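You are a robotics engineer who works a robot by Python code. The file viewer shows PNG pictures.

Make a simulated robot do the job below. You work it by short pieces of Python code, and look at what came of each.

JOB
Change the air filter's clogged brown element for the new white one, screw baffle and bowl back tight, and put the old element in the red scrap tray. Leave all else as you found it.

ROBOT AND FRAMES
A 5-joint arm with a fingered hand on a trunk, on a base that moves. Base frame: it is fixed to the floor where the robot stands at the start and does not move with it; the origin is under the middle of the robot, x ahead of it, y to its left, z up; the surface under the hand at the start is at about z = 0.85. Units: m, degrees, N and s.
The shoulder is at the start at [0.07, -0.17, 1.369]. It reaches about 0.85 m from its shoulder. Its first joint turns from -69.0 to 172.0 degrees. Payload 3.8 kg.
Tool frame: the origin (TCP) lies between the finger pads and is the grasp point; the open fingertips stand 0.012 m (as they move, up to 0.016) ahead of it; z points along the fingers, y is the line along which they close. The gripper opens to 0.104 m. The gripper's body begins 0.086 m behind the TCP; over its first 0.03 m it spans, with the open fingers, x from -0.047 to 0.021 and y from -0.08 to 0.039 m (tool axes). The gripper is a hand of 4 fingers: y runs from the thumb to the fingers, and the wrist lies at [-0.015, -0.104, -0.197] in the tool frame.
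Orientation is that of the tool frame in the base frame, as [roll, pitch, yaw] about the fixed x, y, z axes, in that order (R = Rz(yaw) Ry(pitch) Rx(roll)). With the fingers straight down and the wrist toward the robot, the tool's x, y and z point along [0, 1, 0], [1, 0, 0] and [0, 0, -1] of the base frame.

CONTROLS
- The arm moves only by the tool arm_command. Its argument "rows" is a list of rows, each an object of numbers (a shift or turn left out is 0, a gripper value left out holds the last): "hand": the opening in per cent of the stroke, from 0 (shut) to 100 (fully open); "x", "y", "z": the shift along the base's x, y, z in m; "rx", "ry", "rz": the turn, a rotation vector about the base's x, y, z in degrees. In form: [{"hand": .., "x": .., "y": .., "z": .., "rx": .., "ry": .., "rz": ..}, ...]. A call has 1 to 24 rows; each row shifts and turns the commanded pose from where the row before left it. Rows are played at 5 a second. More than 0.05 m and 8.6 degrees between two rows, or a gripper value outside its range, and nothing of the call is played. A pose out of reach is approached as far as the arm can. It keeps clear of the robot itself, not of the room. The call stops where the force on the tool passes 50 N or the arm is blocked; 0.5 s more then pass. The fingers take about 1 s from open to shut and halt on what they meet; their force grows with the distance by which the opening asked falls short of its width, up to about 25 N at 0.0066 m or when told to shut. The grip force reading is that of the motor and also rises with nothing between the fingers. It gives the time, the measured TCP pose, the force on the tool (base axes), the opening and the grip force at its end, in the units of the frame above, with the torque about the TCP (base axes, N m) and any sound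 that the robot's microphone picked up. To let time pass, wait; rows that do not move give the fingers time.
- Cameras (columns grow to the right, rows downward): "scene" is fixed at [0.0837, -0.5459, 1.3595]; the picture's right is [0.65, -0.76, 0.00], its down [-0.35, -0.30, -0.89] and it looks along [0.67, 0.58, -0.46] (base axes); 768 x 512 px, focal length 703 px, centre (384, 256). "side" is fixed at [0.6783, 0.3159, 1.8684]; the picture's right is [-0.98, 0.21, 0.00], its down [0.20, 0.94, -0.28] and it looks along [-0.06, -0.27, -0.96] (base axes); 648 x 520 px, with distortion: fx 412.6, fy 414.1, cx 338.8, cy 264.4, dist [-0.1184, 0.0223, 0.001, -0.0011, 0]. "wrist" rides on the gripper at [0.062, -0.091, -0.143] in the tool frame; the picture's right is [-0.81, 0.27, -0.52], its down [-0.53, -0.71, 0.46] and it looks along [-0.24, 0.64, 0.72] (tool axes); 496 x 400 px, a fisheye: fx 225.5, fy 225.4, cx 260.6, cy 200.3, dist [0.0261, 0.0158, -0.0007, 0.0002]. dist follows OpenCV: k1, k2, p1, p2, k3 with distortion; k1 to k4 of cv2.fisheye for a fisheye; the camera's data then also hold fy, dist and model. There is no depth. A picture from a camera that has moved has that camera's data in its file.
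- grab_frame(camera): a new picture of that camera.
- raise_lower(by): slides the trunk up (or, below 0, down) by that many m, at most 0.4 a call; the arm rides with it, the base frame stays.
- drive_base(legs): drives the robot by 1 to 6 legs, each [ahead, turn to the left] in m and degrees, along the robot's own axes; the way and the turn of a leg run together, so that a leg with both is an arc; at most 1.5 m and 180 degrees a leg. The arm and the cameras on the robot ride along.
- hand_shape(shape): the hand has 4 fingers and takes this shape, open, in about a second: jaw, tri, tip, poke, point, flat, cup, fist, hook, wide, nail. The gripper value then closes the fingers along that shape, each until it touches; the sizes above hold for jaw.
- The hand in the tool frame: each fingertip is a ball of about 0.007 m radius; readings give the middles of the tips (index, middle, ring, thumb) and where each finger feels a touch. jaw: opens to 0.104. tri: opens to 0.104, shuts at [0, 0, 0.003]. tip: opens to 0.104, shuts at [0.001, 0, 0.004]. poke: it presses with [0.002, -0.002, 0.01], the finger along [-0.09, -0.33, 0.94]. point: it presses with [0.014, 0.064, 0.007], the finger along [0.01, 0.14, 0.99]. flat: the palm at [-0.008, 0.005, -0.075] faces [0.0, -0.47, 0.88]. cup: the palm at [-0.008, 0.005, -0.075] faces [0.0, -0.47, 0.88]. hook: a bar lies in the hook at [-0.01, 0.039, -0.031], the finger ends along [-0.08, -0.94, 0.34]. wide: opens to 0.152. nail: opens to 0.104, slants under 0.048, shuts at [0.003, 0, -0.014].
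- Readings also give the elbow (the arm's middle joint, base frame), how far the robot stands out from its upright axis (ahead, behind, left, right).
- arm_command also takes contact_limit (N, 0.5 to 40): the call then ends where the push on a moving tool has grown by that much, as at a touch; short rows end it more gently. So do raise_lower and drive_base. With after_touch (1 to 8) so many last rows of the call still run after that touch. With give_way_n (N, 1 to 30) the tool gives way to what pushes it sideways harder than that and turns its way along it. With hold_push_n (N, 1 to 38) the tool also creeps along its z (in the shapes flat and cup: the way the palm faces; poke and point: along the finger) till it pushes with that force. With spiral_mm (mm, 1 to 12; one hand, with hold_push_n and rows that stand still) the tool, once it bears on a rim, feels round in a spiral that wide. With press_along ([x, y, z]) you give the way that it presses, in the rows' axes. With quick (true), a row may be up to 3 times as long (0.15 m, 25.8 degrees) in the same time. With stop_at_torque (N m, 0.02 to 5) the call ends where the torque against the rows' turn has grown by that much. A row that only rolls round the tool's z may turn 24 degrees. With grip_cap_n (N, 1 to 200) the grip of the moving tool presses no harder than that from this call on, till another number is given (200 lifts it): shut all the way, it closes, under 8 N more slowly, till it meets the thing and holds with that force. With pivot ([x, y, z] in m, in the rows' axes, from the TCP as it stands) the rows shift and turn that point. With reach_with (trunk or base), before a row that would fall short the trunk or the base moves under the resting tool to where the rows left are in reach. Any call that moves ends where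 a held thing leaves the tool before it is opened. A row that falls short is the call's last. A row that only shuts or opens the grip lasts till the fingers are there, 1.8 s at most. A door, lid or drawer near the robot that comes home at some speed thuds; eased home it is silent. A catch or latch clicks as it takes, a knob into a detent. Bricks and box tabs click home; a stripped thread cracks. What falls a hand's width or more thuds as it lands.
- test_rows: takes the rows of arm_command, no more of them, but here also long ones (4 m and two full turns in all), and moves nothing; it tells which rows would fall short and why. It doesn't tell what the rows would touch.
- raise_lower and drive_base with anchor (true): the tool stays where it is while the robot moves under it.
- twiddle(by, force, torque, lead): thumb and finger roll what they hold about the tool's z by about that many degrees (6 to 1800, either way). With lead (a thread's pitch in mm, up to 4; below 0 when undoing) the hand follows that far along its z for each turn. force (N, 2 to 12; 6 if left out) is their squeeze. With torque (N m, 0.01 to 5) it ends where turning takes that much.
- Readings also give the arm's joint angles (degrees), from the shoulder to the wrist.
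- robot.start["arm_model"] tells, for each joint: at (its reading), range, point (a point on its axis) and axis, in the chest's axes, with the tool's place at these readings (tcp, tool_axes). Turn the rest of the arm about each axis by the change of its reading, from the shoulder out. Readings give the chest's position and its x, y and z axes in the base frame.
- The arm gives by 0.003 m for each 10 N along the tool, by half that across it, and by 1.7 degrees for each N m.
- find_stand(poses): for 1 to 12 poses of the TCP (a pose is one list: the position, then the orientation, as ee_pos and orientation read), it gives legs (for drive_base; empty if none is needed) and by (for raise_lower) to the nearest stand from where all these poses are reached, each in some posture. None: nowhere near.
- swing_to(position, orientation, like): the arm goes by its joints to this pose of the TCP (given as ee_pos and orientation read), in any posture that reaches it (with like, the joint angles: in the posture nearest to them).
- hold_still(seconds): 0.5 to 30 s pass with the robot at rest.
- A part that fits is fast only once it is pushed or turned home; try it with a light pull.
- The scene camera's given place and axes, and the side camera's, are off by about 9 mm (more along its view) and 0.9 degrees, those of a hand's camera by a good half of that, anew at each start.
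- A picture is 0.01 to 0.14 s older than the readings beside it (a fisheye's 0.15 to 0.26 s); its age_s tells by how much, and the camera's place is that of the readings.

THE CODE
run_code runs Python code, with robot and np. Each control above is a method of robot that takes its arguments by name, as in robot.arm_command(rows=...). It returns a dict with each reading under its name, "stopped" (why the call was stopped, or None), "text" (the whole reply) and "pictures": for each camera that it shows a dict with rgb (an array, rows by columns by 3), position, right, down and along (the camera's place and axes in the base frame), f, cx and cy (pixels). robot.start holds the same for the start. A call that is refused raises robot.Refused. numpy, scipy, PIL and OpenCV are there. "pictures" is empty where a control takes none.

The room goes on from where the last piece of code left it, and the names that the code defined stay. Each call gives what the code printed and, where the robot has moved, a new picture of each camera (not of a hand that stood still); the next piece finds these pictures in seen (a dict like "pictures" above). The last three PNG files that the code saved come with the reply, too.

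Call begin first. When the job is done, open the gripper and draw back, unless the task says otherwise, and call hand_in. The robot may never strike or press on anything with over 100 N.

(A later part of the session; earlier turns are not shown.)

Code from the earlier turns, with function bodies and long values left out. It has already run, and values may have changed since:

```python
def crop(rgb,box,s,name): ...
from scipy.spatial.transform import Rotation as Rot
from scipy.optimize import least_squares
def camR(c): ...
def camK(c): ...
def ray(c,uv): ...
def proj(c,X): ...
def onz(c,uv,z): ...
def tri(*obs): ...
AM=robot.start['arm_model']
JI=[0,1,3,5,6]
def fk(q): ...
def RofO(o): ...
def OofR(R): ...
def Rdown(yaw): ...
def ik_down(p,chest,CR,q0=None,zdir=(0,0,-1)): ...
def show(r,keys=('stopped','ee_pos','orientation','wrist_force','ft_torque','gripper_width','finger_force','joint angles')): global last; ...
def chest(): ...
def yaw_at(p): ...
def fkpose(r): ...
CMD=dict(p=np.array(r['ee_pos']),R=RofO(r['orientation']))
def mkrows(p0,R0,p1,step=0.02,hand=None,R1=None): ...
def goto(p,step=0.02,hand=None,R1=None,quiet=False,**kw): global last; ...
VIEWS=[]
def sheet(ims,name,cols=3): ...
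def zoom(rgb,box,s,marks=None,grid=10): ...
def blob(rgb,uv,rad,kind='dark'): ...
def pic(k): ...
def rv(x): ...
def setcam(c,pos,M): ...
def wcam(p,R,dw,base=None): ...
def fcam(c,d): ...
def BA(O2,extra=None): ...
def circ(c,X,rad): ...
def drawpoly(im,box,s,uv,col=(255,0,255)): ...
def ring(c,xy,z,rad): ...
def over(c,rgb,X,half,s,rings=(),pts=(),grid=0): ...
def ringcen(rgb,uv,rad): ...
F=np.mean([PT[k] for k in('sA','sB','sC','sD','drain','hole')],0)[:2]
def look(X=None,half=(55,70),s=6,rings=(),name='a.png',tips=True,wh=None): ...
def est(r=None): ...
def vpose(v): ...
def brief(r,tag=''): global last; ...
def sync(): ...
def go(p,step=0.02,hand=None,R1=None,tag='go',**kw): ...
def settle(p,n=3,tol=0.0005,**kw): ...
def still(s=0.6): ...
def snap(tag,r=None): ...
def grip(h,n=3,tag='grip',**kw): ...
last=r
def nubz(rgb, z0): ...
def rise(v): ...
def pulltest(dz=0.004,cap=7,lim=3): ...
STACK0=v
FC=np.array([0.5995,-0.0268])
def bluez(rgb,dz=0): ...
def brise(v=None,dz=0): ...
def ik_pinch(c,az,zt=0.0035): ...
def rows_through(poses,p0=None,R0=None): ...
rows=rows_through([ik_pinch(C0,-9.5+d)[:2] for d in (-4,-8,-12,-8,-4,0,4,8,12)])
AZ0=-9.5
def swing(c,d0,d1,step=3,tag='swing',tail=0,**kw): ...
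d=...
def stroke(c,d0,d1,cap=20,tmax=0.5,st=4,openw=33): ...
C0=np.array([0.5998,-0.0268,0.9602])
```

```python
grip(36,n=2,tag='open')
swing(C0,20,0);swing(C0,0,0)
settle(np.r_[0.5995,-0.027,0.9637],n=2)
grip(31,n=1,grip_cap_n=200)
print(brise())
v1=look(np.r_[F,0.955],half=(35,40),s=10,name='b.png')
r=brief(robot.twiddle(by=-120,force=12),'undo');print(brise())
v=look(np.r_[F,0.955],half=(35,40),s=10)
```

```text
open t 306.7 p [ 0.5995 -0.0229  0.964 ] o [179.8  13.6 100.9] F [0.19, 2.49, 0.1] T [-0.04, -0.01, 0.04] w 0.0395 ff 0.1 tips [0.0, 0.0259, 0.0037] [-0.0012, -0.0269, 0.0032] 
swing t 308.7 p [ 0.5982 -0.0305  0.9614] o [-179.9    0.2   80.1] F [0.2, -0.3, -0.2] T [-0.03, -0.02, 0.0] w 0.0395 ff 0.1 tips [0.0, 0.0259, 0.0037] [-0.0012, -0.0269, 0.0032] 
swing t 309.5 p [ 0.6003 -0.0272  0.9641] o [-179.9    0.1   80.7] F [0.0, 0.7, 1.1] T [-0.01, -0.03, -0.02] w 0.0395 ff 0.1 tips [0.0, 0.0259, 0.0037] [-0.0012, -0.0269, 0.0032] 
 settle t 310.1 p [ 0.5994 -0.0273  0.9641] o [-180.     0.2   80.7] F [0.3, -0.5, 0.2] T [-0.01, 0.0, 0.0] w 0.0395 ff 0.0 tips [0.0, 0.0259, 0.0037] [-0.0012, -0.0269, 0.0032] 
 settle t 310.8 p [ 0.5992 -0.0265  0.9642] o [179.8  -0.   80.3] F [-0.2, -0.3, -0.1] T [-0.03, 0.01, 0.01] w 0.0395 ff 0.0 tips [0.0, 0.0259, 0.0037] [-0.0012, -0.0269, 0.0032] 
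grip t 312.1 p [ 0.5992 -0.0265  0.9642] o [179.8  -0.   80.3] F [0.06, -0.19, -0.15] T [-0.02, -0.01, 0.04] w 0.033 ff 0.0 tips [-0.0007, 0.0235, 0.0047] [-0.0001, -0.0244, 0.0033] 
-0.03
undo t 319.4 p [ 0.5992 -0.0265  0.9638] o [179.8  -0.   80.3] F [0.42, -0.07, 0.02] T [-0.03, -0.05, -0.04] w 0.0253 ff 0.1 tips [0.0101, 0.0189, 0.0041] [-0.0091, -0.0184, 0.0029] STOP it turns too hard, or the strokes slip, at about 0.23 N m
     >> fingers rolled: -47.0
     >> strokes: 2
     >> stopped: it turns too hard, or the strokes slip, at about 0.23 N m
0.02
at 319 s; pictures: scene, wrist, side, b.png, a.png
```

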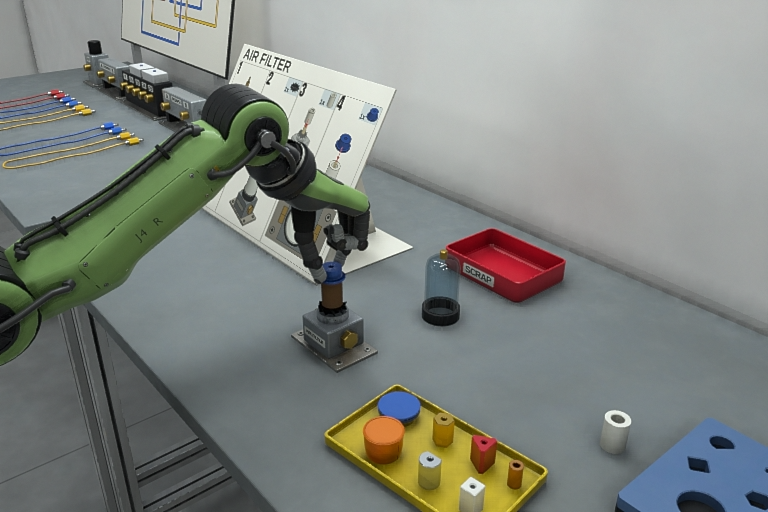

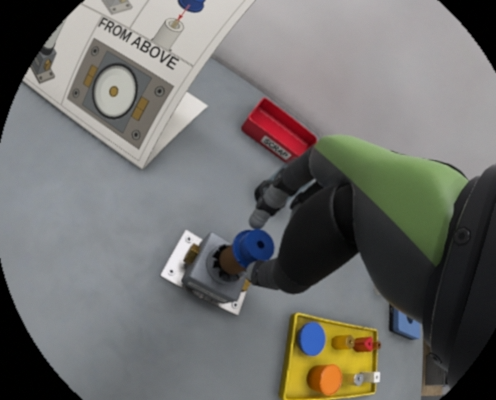

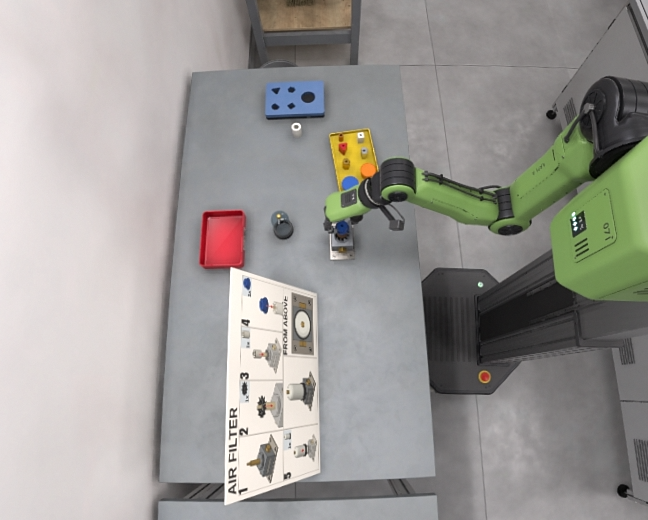

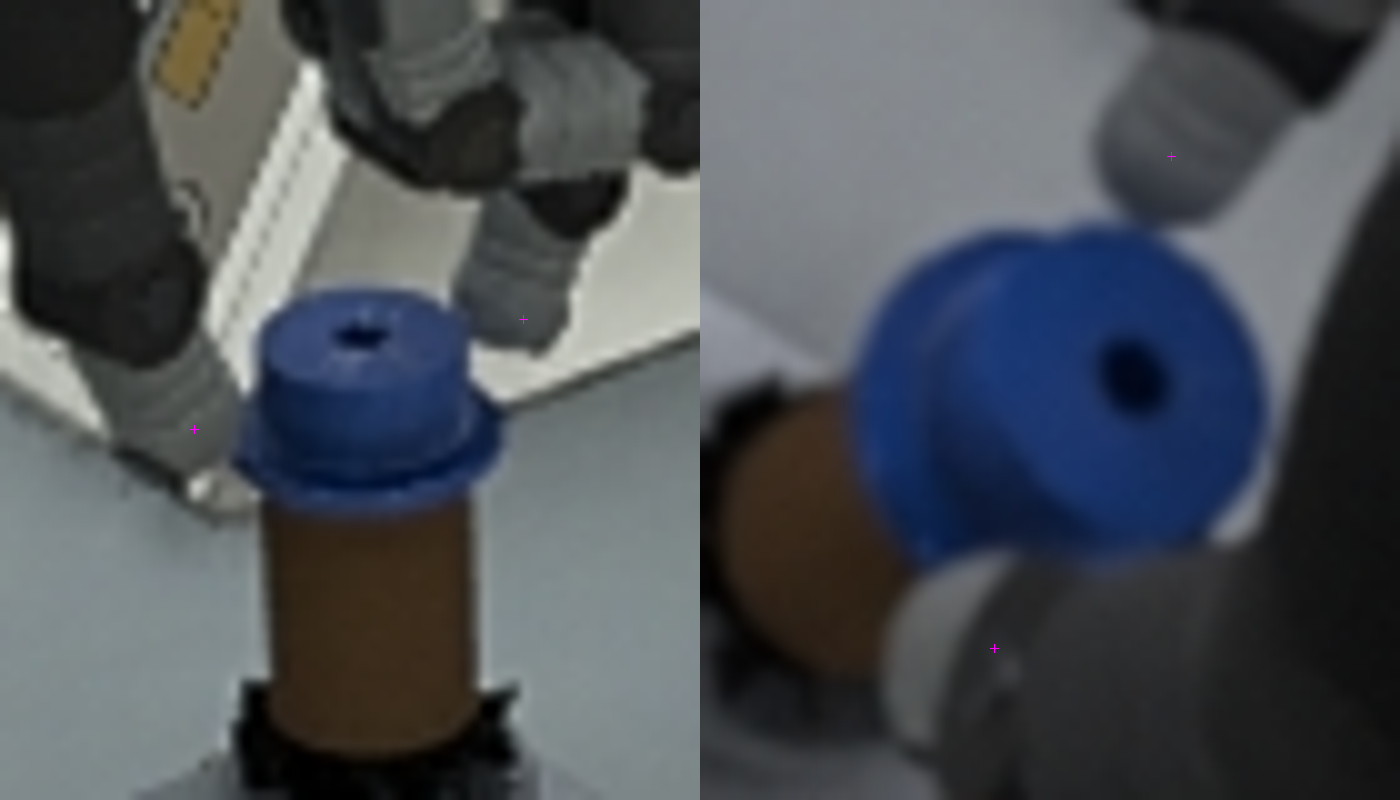

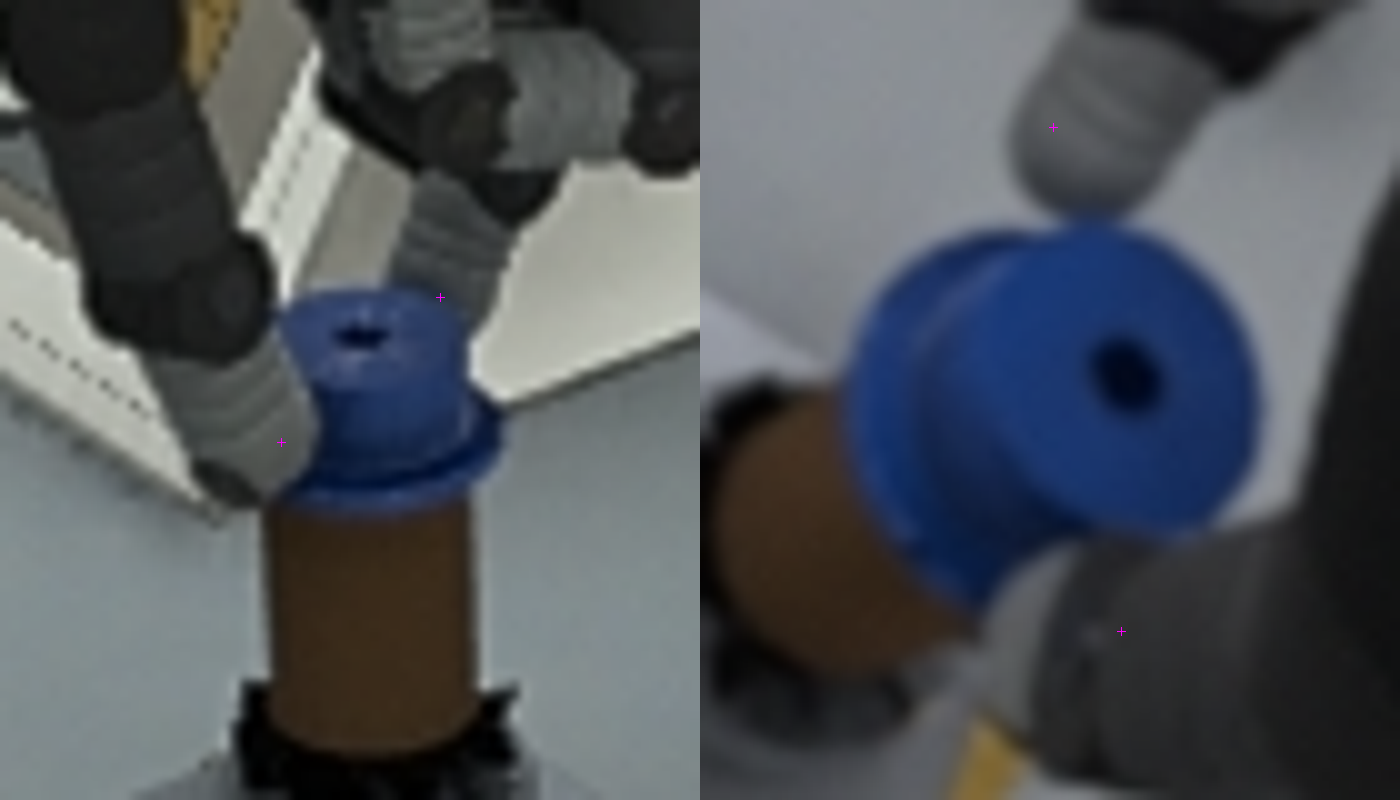

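```python
grip(31,n=1)
r=brief(robot.twiddle(by=60,force=8),'cw');print(brise())
grip(36,n=1)
go(np.r_[FC,0.995],step=0.01)
r=robot.hand_shape(shape='tri');last=r;print(r['text'])
r=grip(36,n=2);print(r['fingertips'])
v=look(np.r_[F,0.985],half=(45,50),s=8)
```

```text
grip t 320.4 p [ 0.5992 -0.0265  0.9637] o [179.8  -0.   80.3] F [0.17, -0.02, 0.1] T [-0.01, 0.0, 0.0] w 0.0301 ff 0.0 tips [0.0001, 0.023, 0.0038] [-0.0002, -0.0239, 0.0026] 
cw t 327.8 p [ 0.5992 -0.0265  0.9638] o [179.8  -0.   80.3] F [0.66, 0.23, 0.09] T [-0.03, -0.02, 0.01] w 0.0333 ff 0.0 tips [0.0025, 0.0216, 0.0039] [-0.0018, -0.0227, 0.002] STOP it turns too hard, or the strokes slip, at about 0.34 N m
     >> fingers rolled: 36.0
     >> strokes: 2
     >> stopped: it turns too hard, or the strokes slip, at about 0.34 N m
0.01
grip t 328.7 p [ 0.5992 -0.0265  0.9637] o [179.8  -0.   80.3] F [0.17, 0.04, 0.27] T [0.0, -0.01, -0.01] w 0.0367 ff 0.1 tips [0.0003, 0.026, 0.0039] [-0.0002, -0.0273, 0.0031] 
go t 328.9 p [ 0.5992 -0.0265  0.9637] o [179.8  -0.   80.3] F [0.0, -0.1, 0.4] T [0.0, -0.01, -0.01] w 0.0367 ff 0.0 tips [0.0003, 0.026, 0.0039] [-0.0002, -0.0273, 0.0031] 
     >> out of reach, approached as far as the arm can: row 1 (row 1: the arm can't take that pose from this posture; short by 0.008 m and 1.0 degrees)
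clock: 329.8
ee_pos: [0.599, -0.0258, 0.9644]
orientation: [179.8, 0.0, 80.2]
wrist_force: [0.6, -0.6, 0.4]
ft_torque: [0.03, 0.03, -0.01]
gripper_width: 0.0974
finger_force: 0.1
shape: tri
fingertips: [[0.0088, 0.0585, 0.0027], [-0.0088, 0.0526, 0.0038], [-0.0249, -0.0074, -0.0552], [-0.0004, -0.0589, 0.0018]]
joint angles: [4.4, -3.0, 0.0, 114.9, 0.0, -82.3, -4.8]
elbow: [0.2426, 0.0455, 1.0447]
trunk travel left (down, up): [-0.836, 0.104]
robot x, y, heading: [0.1518, 0.2197, -13.8]
stands out: [0.567, 0.272, 0.309, 0.309]
chest position: [0.1531, 0.2202, 1.3823]
chest axes: [[0.9712, -0.2381, 0.0], [0.2381, 0.9712, 0.0001], [0.0, -0.0001, 1.0]]
grip t 331.7 p [ 0.5992 -0.0265  0.9637] o [179.8  -0.   80.3] F [-0.16, -0.17, 0.06] T [0.02, 0.0, -0.01] w 0.0383 ff 0.1 tips [0.009, 0.0256, 0.0041] [-0.0005, -0.0263, 0.0023] 
[[0.009, 0.0256, 0.0041], [-0.0086, 0.0254, 0.0041], [-0.0249, -0.0074, -0.0552], [-0.0005, -0.0263, 0.0023]]
at 332 s; pictures: scene, wrist, side, a.png
```

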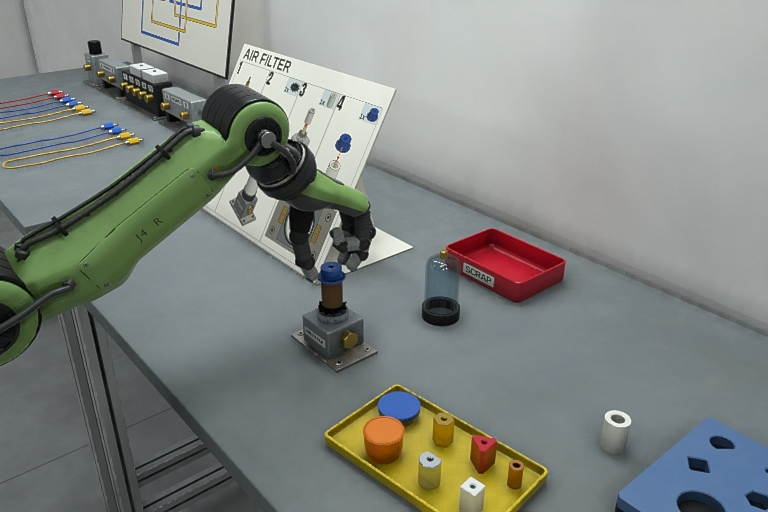

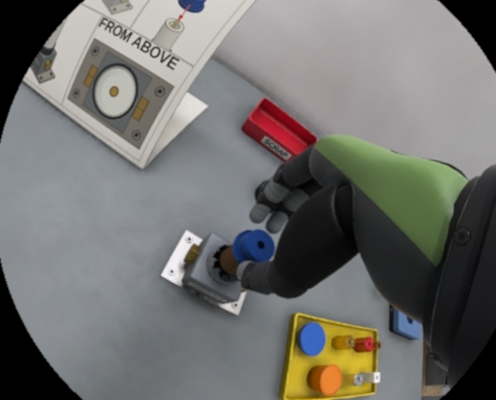

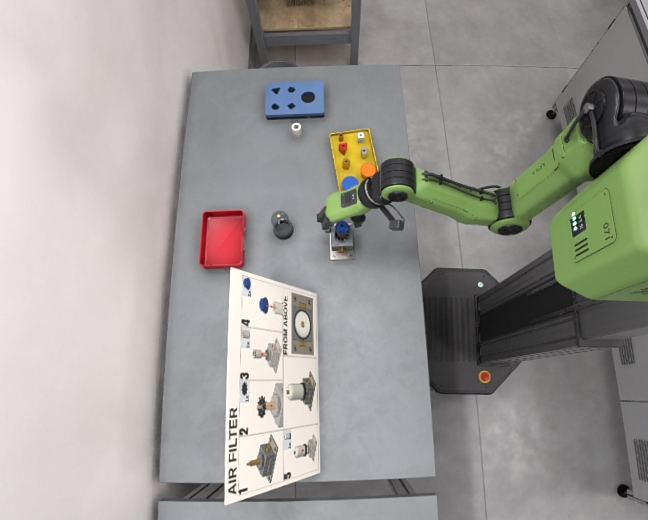

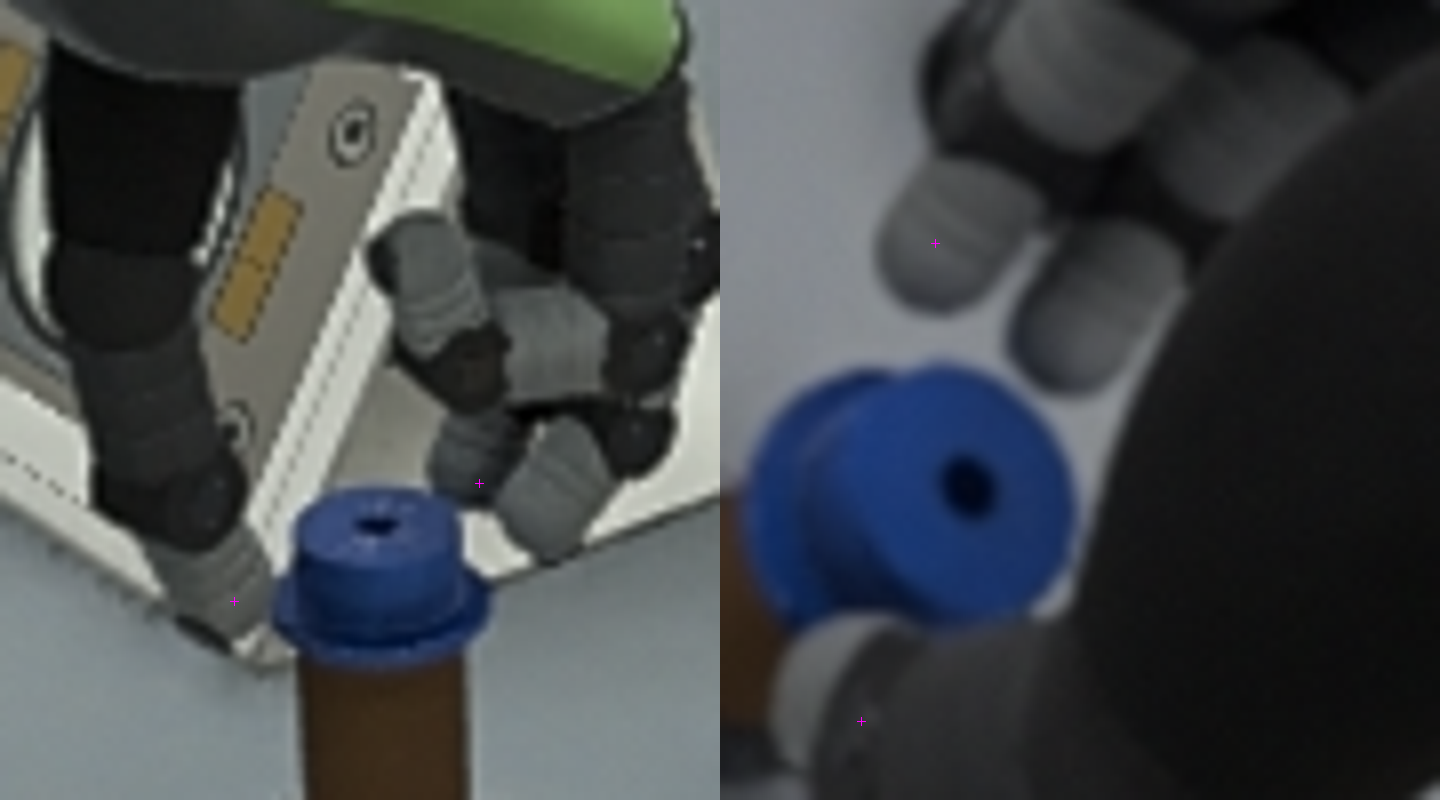

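```python
def sync():
    p,R=est();c,CR=chest()
    q,Rm,e=ik_down(p,c,CR,last['joint angles'],zdir=R[:,2])
    CMD.update(p=p,R=Rm)
def brief(r,tag=''):
    global last
    last=r;p,R=est(r)
    print(tag,'t',r['clock'],'p',p,'o',OofR(R).round(1),'F',r.get('mean force',r['wrist_force']),'T',r['ft_torque'],'w',r['gripper_width'],'ff',r['finger_force'],'tips',r['fingertips'][0],r['fingertips'][3],('STOP '+r['stopped']) if r['stopped'] else '')
    known=('clock','ee_pos','orientation','wrist_force','mean force','ft_torque','gripper_width','finger_force','shape','fingertips','joint angles','elbow','joints allow','trunk travel','robot x','stands out','chest','stopped')
    for l in r['text'].split('\n'):
        if not l.startswith(known): print('     >>',l)
    if 'out of reach' in r['text']: raise RuntimeError('row fell short')
    return r
def ideal_rows(c,ds):
    P_=[ik_pinch(c,AZ0+d)[:2] for d in ds];return rows_through(P_[1:],*P_[0])
def stroke(c,d0,d1,cap=200,tmax=0.6,st=3,openw=36,fmax=12):
    sg=np.sign(d1-d0)
    grip(openw,n=1,tag='open')
    cur=OofR(est()[1])[2]-90-AZ0
    n=int(abs(d0-cur)//3)+1
    brief(robot.arm_command(rows=ideal_rows(c,np.linspace(cur,d0,n+1))+[{}]),'wind')
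    for k in range(2):
        dp=ik_pinch(c,AZ0+d0)[0]-est()[0]
        if np.linalg.norm(dp)>0.0005: brief(robot.arm_command(rows=[dict(x=float(dp[0]),y=float(dp[1]),z=float(dp[2])),{},{}]),'fix')
    grip(0,grip_cap_n=cap,tag='shut')
    d=d0
    while (d1-d)*sg>0.1:
        r=robot.arm_command(rows=ideal_rows(c,[d,d+st*sg])+[{},{}]);globals()['last']=r;d+=st*sg
        print(f"  d={d:.0f} yaw {r['orientation'][2]} T={r['ft_torque']} F={r['mean force']} w={r['gripper_width']} ff={r['finger_force']} tips x {[t[0] for t in r['fingertips']]}",[l for l in r['text'].split('\n') if 'sound' in l or 'heard' in l or 'reach' in l],r['stopped'] or '')
        if abs(r['ft_torque'][2])>tmax or r['stopped'] or r['gripper_width']<0.013 or np.linalg.norm(r['mean force'])>fmax: break
    return r
settle(np.r_[0.5988,-0.027,0.9637],n=2)
C0=np.array([0.5988,-0.027,0.9602])
stroke(C0,-12,15)
print(brise())
v=look(np.r_[F,0.955],half=(35,40),s=10)
```

```text
settle t 332.0 p [ 0.5992 -0.0265  0.9637] o [179.8  -0.   80.3] F [0.0, -0.3, -0.2] T [-0.01, 0.05, -0.04] w 0.0391 ff 0.0 tips [0.009, 0.0256, 0.0041] [0.0003, -0.0272, 0.0026] 
 settle t 332.7 p [ 0.5981 -0.0272  0.9636] o [-179.7   -0.1   80.4] F [0.3, -0.4, -0.5] T [-0.02, 0.01, -0.02] w 0.0391 ff 0.0 tips [0.009, 0.0256, 0.0041] [0.0003, -0.0272, 0.0026] 
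open t 333.2 p [ 0.5984 -0.0273  0.9638] o [-179.7   -0.    80.3] F [0.0, -0.1, -0.28] T [0.01, 0.01, 0.0] w 0.0391 ff 0.0 tips [0.009, 0.0256, 0.0041] [0.0003, -0.0272, 0.0026] 
wind t 334.3 p [ 0.5987 -0.0283  0.9637] o [-179.7   -7.6   68.5] F [-0.2, -0.5, 0.2] T [0.03, 0.03, 0.01] w 0.0391 ff 0.0 tips [0.009, 0.0256, 0.0041] [0.0003, -0.0272, 0.0026] 
fix t 335.0 p [ 0.5991 -0.0274  0.9633] o [-179.7   -7.7   68.5] F [-0.45, 0.0, 0.09] T [0.02, 0.02, -0.01] w 0.0391 ff 0.0 tips [0.009, 0.0256, 0.0041] [0.0003, -0.0272, 0.0026] 
fix t 335.7 p [ 0.5984 -0.0267  0.9637] o [-179.7   -7.8   68.5] F [0.17, -0.12, -0.12] T [-0.04, 0.01, 0.01] w 0.0391 ff 0.1 tips [0.009, 0.0256, 0.0041] [0.0003, -0.0272, 0.0026] 
shut t 338.1 p [ 0.5987 -0.0266  0.9641] o [-179.8   -7.8   68.6] F [0.88, 1.22, 0.33] T [-0.05, -0.09, 0.08] w 0.0181 ff 24.6 tips [0.0087, 0.0152, 0.004] [0.0002, -0.0153, 0.0019] 
     >> touch: [[0.0048, 0.0122, 0.0028], [-0.01, 0.013, 0.005], -, [-0.0009, -0.0109, 0.0013]]
  d=-9 yaw 71.6 T=[0.0, -0.02, 0.0] F=[0.95, 2.5, 0.13] w=0.0185 ff=25.2 tips x [0.0087, -0.0097, -0.0248, 0.0002] [] 
  d=-6 yaw 74.4 T=[0.01, -0.08, -0.06] F=[0.45, 2.73, 1.42] w=0.0185 ff=25.3 tips x [0.0081, -0.0097, -0.025, 0.0017] [] 
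  d=-3 yaw 77.2 T=[0.0, -0.06, -0.13] F=[0.33, 3.02, 0.09] w=0.0177 ff=25.4 tips x [0.0089, -0.01, -0.025, 0.0017] [] 
  d=0 yaw 80.2 T=[0.02, -0.02, -0.17] F=[1.0, 2.56, 0.67] w=0.0176 ff=25.1 tips x [0.0109, -0.0089, -0.025, 0.0017] [] 
  d=3 yaw 83.1 T=[0.0, -0.01, -0.18] F=[-1.65, 1.01, 0.72] w=0.0174 ff=24.9 tips x [0.0109, -0.0087, -0.025, 0.0017] [] 
  d=6 yaw 86.2 T=[0.03, -0.01, -0.27] F=[-0.41, -0.13, 0.28] w=0.0174 ff=24.9 tips x [0.0109, -0.0087, -0.025, 0.0008] [] 
  d=9 yaw 89.0 T=[0.04, -0.08, -0.32] F=[-0.37, -2.95, 2.13] w=0.0176 ff=25.4 tips x [0.009, -0.0087, -0.025, 0.0008] [] 
  d=12 yaw 91.9 T=[0.09, -0.09, -0.33] F=[-0.76, -3.37, 1.84] w=0.0176 ff=25.1 tips x [0.009, -0.0087, -0.025, 0.0008] [] 
  d=15 yaw 94.7 T=[0.09, -0.11, -0.3] F=[-1.41, -4.04, 0.42] w=0.0175 ff=24.6 tips x [0.009, -0.0093, -0.025, 0.0015] [] 
0.15
at 345 s; pictures: scene, wrist, side, a.png
```

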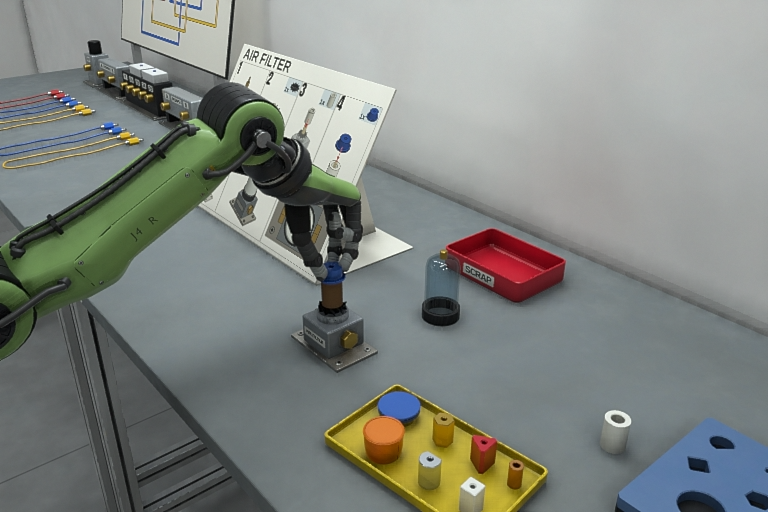

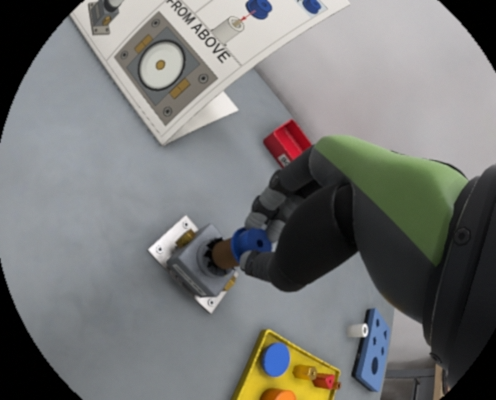

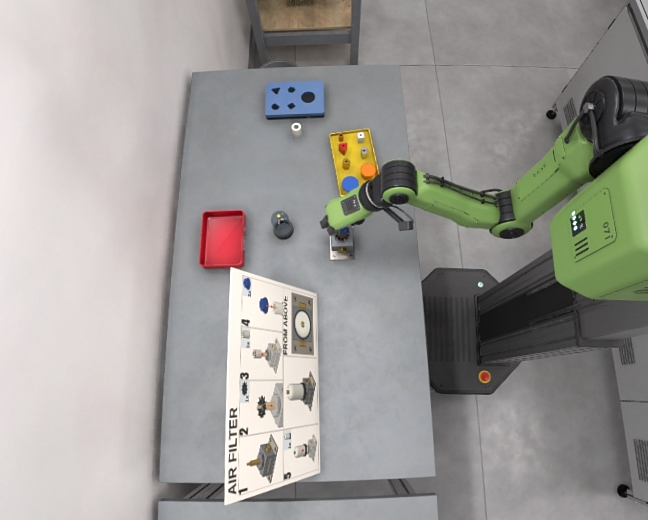

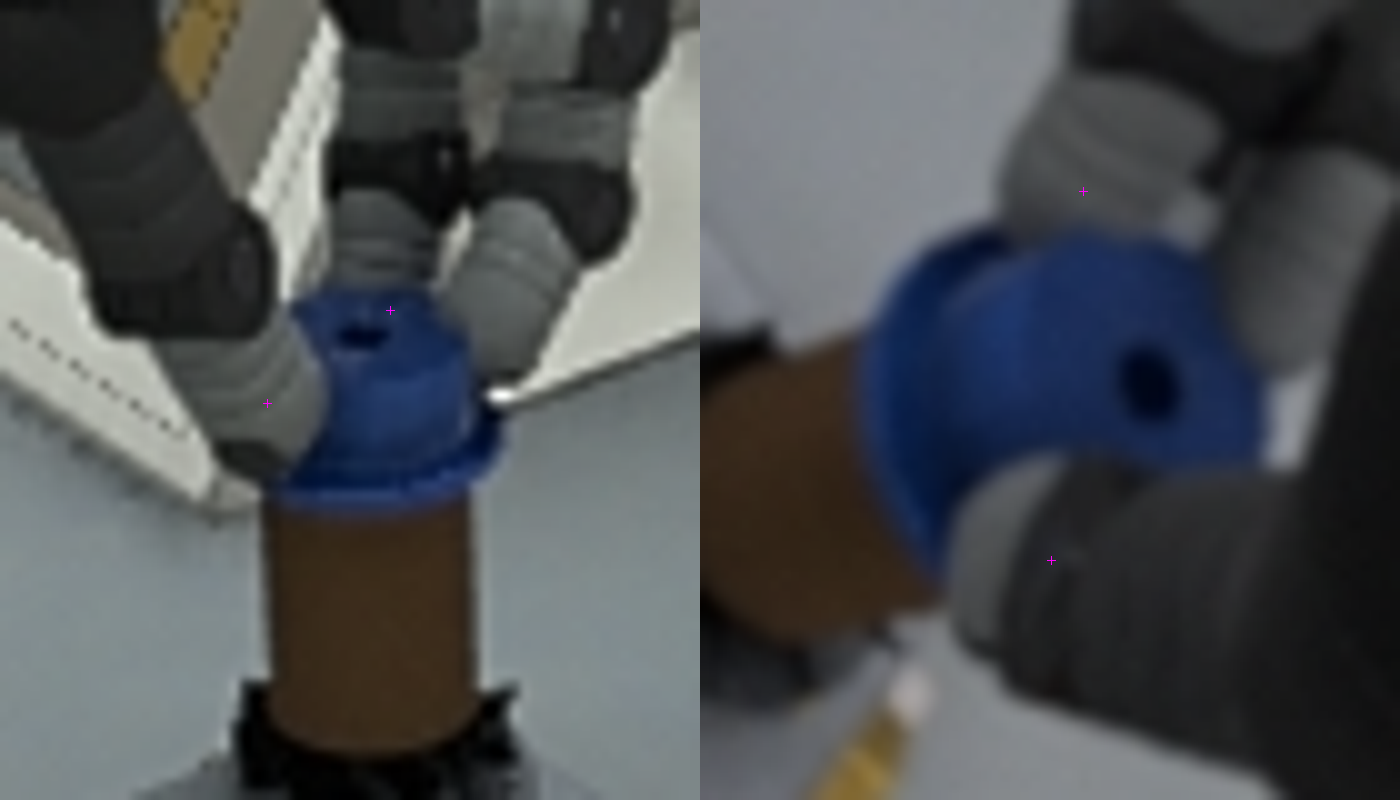

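```python
d=15
for k in range(3):
    r=robot.arm_command(rows=ideal_rows(C0,[d,d+3])+[{},{}]);last=r;d+=3
    print(d,r['ft_torque'],r['mean force'],r['gripper_width'],r['fingertips'],r.get('touch'))
    if np.linalg.norm(r['mean force'])>10: break
for k in range(2): print(robot.hold_still(seconds=1.0)['ft_torque'])
grip(36,n=1)
brief(robot.arm_command(rows=ideal_rows(C0,np.linspace(d,0,9))+[{}]),'back')
settle(np.r_[0.5988,-0.027,0.9637],n=2)
print(brise())
v=look(np.r_[F,0.955],half=(35,40),s=10)
def avgscene(n=6): return np.mean([np.asarray(robot.grab_frame(camera='scene')['pictures']['scene']['rgb']).astype(float) for i in range(n)],0)
A=avgscene()
b=(312,255,352,290)
def enh(a): 
    a=np.asarray(a).astype(float);return np.clip((a-20)*1.8,0,255).astype(np.uint8)
sheet([zoom(enh(x),b,12,grid=0) for x in (STACK0['pics']['scene']['rgb'],v1['pics']['scene']['rgb'],v['pics']['scene']['rgb'])],'b.png',3)
```

```text
18 [0.12, -0.17, -0.37] [-0.51, -4.1, 2.05] 0.0173 [[0.009, 0.0147, 0.0035], [-0.0087, 0.0159, 0.0036], [-0.025, -0.0041, -0.0652], [0.0015, -0.0165, 0.0015]] [[0.0079, 0.0131, 0.0068], [-0.006, 0.014, 0.0026], None, [0.001, -0.0115, 0.002]]
21 [0.16, -0.18, -0.3] [-0.6, -5.35, 1.88] 0.0168 [[0.009, 0.0147, 0.0035], [-0.0087, 0.0159, 0.0036], [-0.025, -0.0041, -0.0652], [0.0015, -0.0165, 0.0015]] [[0.0084, 0.0126, 0.0079], [-0.0058, 0.0128, 0.0027], None, [0.001, -0.0108, 0.0022]]
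24 [0.22, -0.21, -0.29] [-0.31, -4.31, 3.3] 0.0167 [[0.0095, 0.015, 0.0043], [-0.0087, 0.0159, 0.0036], [-0.025, -0.0041, -0.0652], [0.0015, -0.0165, 0.0015]] [[0.0078, 0.0138, 0.0083], [-0.0066, 0.0126, 0.0027], None, [0.0002, -0.0108, 0.0018]]
[0.2, -0.19, -0.29]
[0.21, -0.21, -0.28]
grip t 351.5 p [ 0.5981 -0.0269  0.9643] o [-179.9   16.9  104.5] F [-0.41, -0.64, -0.03] T [-0.03, 0.0, -0.02] w 0.0371 ff 0.0 tips [0.0093, 0.0263, 0.0041] [0.0003, -0.0263, 0.0031] 
back t 353.5 p [ 0.5983 -0.0266  0.9633] o [-179.5    0.1   80.6] F [-0.5, -0.3, 0.0] T [0.03, 0.04, 0.03] w 0.0371 ff 0.0 tips [0.0093, 0.0263, 0.0041] [0.0003, -0.0263, 0.0031] 
 settle t 354.0 p [ 0.5991 -0.0278  0.9638] o [179.8  -0.1  80.3] F [0.9, 0.1, 0.3] T [0.01, 0.01, -0.01] w 0.0371 ff 0.0 tips [0.0093, 0.0263, 0.0041] [0.0003, -0.0263, 0.0031] 
 settle t 354.5 p [ 0.5986 -0.0272  0.9639] o [179.8   0.   80.5] F [-0.1, -1.3, -0.5] T [-0.02, 0.02, 0.0] w 0.0371 ff 0.0 tips [0.0093, 0.0263, 0.0041] [0.0003, -0.0263, 0.0031] 
0.03
at 355 s; pictures: scene, wrist, side, a.png, b.png
```

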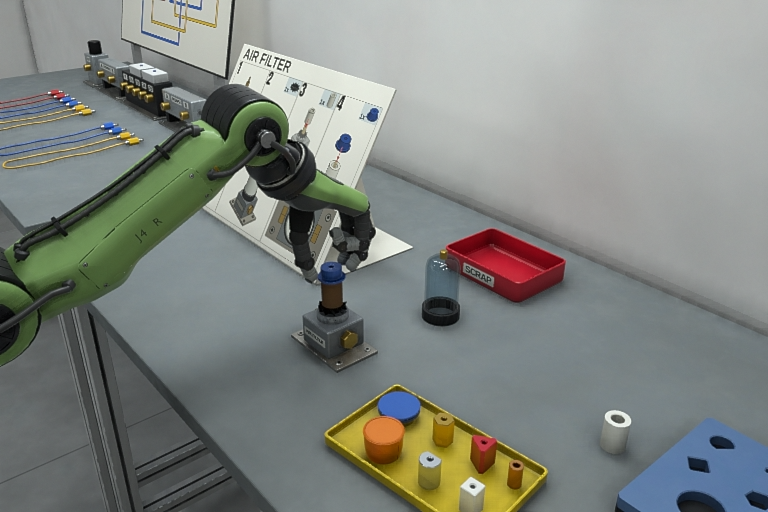

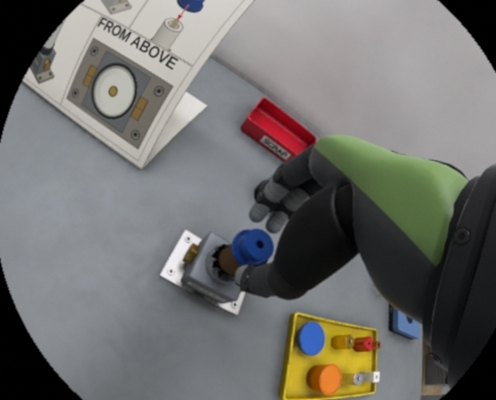

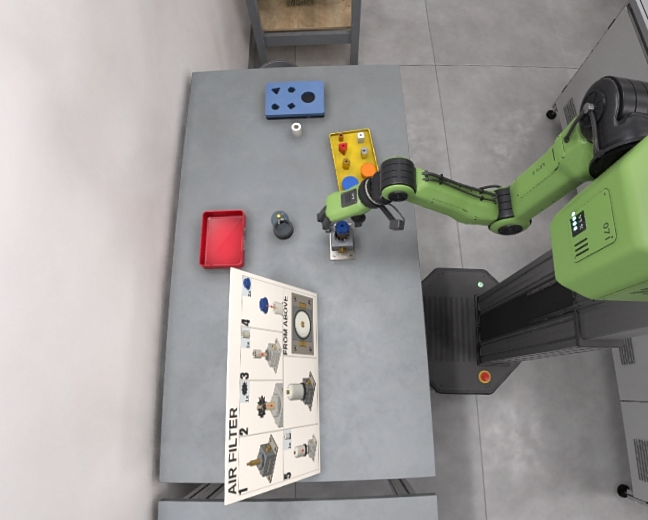

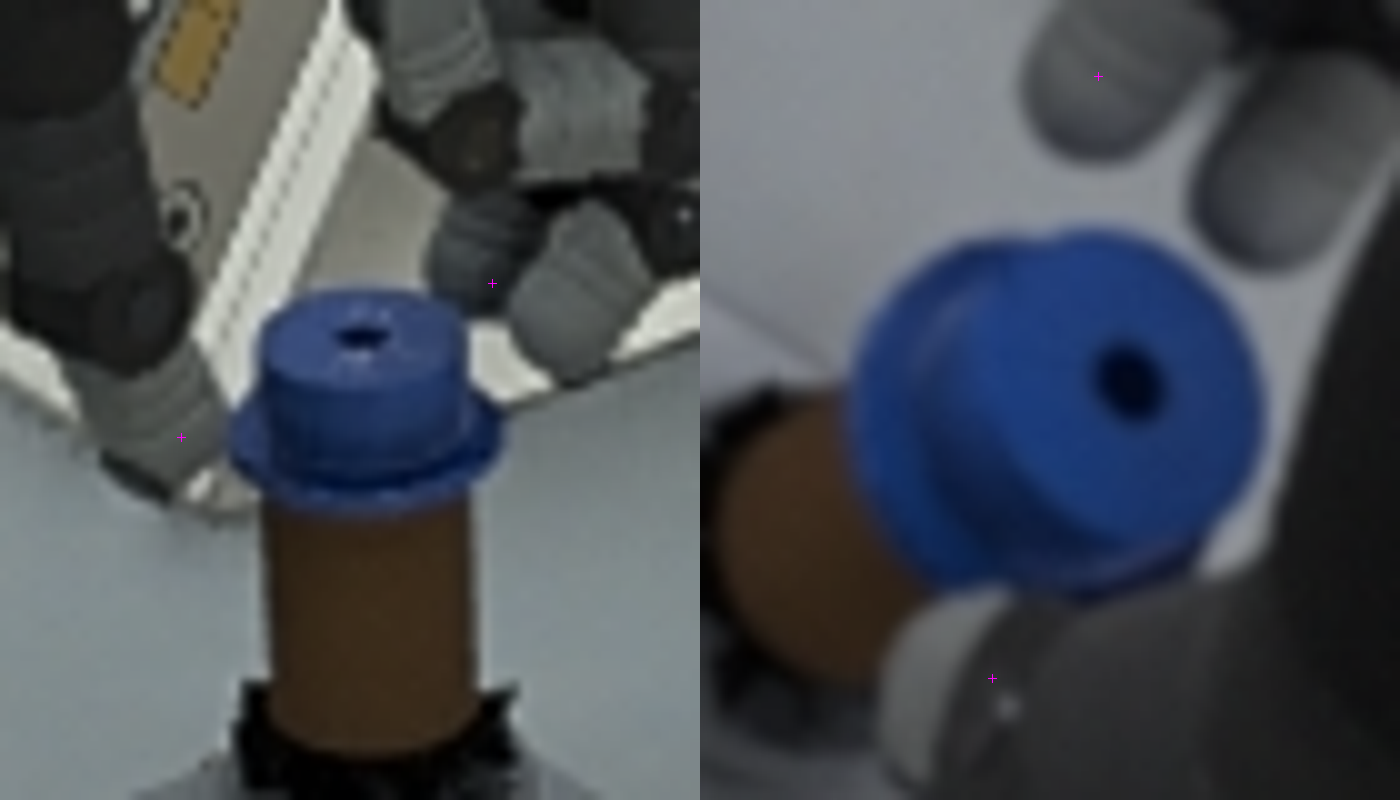

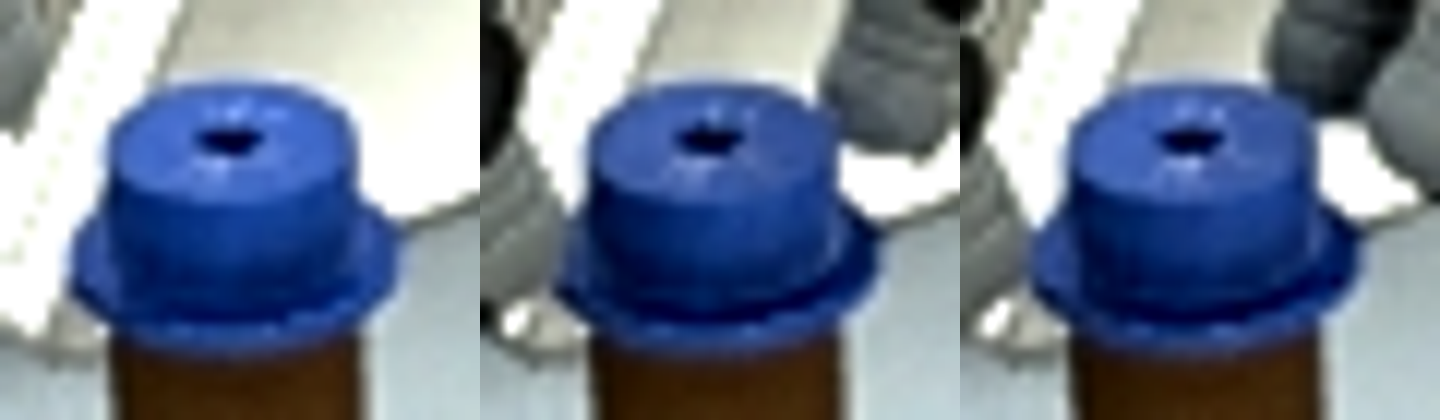

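```python
v2=v
def back(c=None,openw=36):
    c=C0 if c is None else c
    grip(openw,n=1,tag='open');d=OofR(est()[1])[2]-90-AZ0
    brief(robot.arm_command(rows=ideal_rows(c,np.linspace(d,0,int(abs(d)//3)+2))+[{}]),'back')
    settle(c+[0,0,0.0035],n=1)
stroke(C0,-18,18)
back();print(brise())
v3=snap('x');VIEWS.pop()
sheet([zoom(enh(x),b,12,grid=0) for x in (v1['pics']['scene']['rgb'],v2['pics']['scene']['rgb'],v3['pics']['scene']['rgb'])],'b.png',3)
```

```text
open t 355.0 p [ 0.5986 -0.0271  0.9639] o [179.8   0.   80.6] F [0.2, 0.19, 0.13] T [-0.02, 0.02, 0.0] w 0.0371 ff 0.0 tips [0.0093, 0.0263, 0.0041] [0.0003, -0.0263, 0.0031] 
wind t 356.8 p [ 0.5985 -0.0277  0.9642] o [-180.   -12.1   62.4] F [-0.2, 0.2, 0.1] T [0.02, -0.01, -0.04] w 0.0371 ff 0.0 tips [0.0093, 0.0263, 0.0041] [0.0003, -0.0263, 0.0031] 
fix t 357.4 p [ 0.5983 -0.0276  0.9637] o [-180.   -12.    62.4] F [0.15, -0.17, 0.02] T [0.02, 0.01, -0.02] w 0.0371 ff 0.0 tips [0.0093, 0.0263, 0.0041] [0.0003, -0.0263, 0.0031] 
shut t 359.6 p [ 0.5998 -0.0271  0.9642] o [179.5 -12.1  62.7] F [1.8, 0.41, 0.73] T [-0.06, -0.17, 0.09] w 0.0165 ff 25.1 tips [0.0107, 0.0129, 0.0033] [-0.0004, -0.0151, 0.0018] 
     >> touch: [[0.0071, 0.0087, 0.0033], [-0.0069, 0.0167, 0.0115], -, [-0.0012, -0.0111, 0.0022]]
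  d=-15 yaw 65.6 T=[-0.03, -0.14, 0.04] F=[3.36, 2.47, 0.17] w=0.0162 ff=25.2 tips x [0.0107, -0.0109, -0.0253, -0.0004] [] 
  d=-12 yaw 68.3 T=[-0.05, -0.16, 0.0] F=[3.75, 1.56, 2.06] w=0.0162 ff=25.0 tips x [0.0107, -0.0098, -0.0253, 0.001] [] 
  d=-9 yaw 71.1 T=[-0.02, -0.1, -0.09] F=[3.86, 0.29, 2.05] w=0.0158 ff=25.0 tips x [0.0091, -0.0095, -0.0253, 0.0016] [] 
  d=-6 yaw 74.2 T=[0.01, -0.06, -0.15] F=[2.81, 0.59, 2.69] w=0.0159 ff=24.7 tips x [0.0082, -0.0075, -0.0253, 0.0016] [] 
  d=-3 yaw 77.1 T=[0.05, -0.07, -0.21] F=[3.05, 0.34, 2.3] w=0.0153 ff=24.7 tips x [0.0082, -0.0082, -0.0253, 0.0031] [] 
  d=0 yaw 79.7 T=[0.06, -0.08, -0.24] F=[2.71, 1.57, 2.96] w=0.0153 ff=25.1 tips x [0.0082, -0.0081, -0.0253, 0.0031] [] 
  d=3 yaw 82.8 T=[0.04, -0.08, -0.27] F=[2.78, 2.92, 2.37] w=0.0151 ff=25.0 tips x [0.0082, -0.0081, -0.0253, 0.0031] [] 
  d=6 yaw 85.8 T=[0.05, -0.11, -0.28] F=[1.93, 3.82, 2.83] w=0.0144 ff=25.0 tips x [0.011, -0.0079, -0.0253, 0.0031] [] 
  d=9 yaw 89.0 T=[0.08, -0.16, -0.28] F=[1.27, 3.31, 2.19] w=0.0145 ff=24.9 tips x [0.0099, -0.0079, -0.0253, 0.001] [] 
  d=12 yaw 92.0 T=[0.14, -0.15, -0.27] F=[0.21, 3.7, 0.77] w=0.0144 ff=25.3 tips x [0.0099, -0.008, -0.0253, 0.001] [] 
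  d=15 yaw 94.8 T=[0.16, -0.18, -0.25] F=[-0.9, 3.22, 2.46] w=0.0144 ff=24.6 tips x [0.0104, -0.008, -0.0253, -0.0001] [] 
  d=18 yaw 97.9 T=[0.2, -0.17, -0.23] F=[-1.28, 3.1, 3.04] w=0.0144 ff=25.1 tips x [0.0104, -0.008, -0.0253, -0.0001] [] 
open t 370.1 p [ 0.5992 -0.0253  0.9643] o [179.3  11.9  97.9] F [-0.76, 1.15, 0.11] T [0.03, 0.03, 0.0] w 0.0386 ff 0.1 tips [0.0087, 0.0256, 0.0046] [-0.0011, -0.0267, 0.0027] 
back t 371.7 p [ 0.5987 -0.026   0.9626] o [-179.9    0.3   81.1] F [-0.4, 0.6, -0.2] T [0.05, 0.0, -0.01] w 0.0386 ff 0.0 tips [0.0087, 0.0256, 0.0046] [-0.0011, -0.0267, 0.0027] 
 settle t 372.3 p [ 0.5989 -0.0275  0.9637] o [179.6   0.1  80.4] F [-0.4, -1.0, -0.1] T [0.0, 0.0, 0.0] w 0.0386 ff 0.1 tips [0.0087, 0.0256, 0.0046] [-0.0011, -0.0267, 0.0027] 
0.02
at 372 s; pictures: scene, wrist, side, b.png
```

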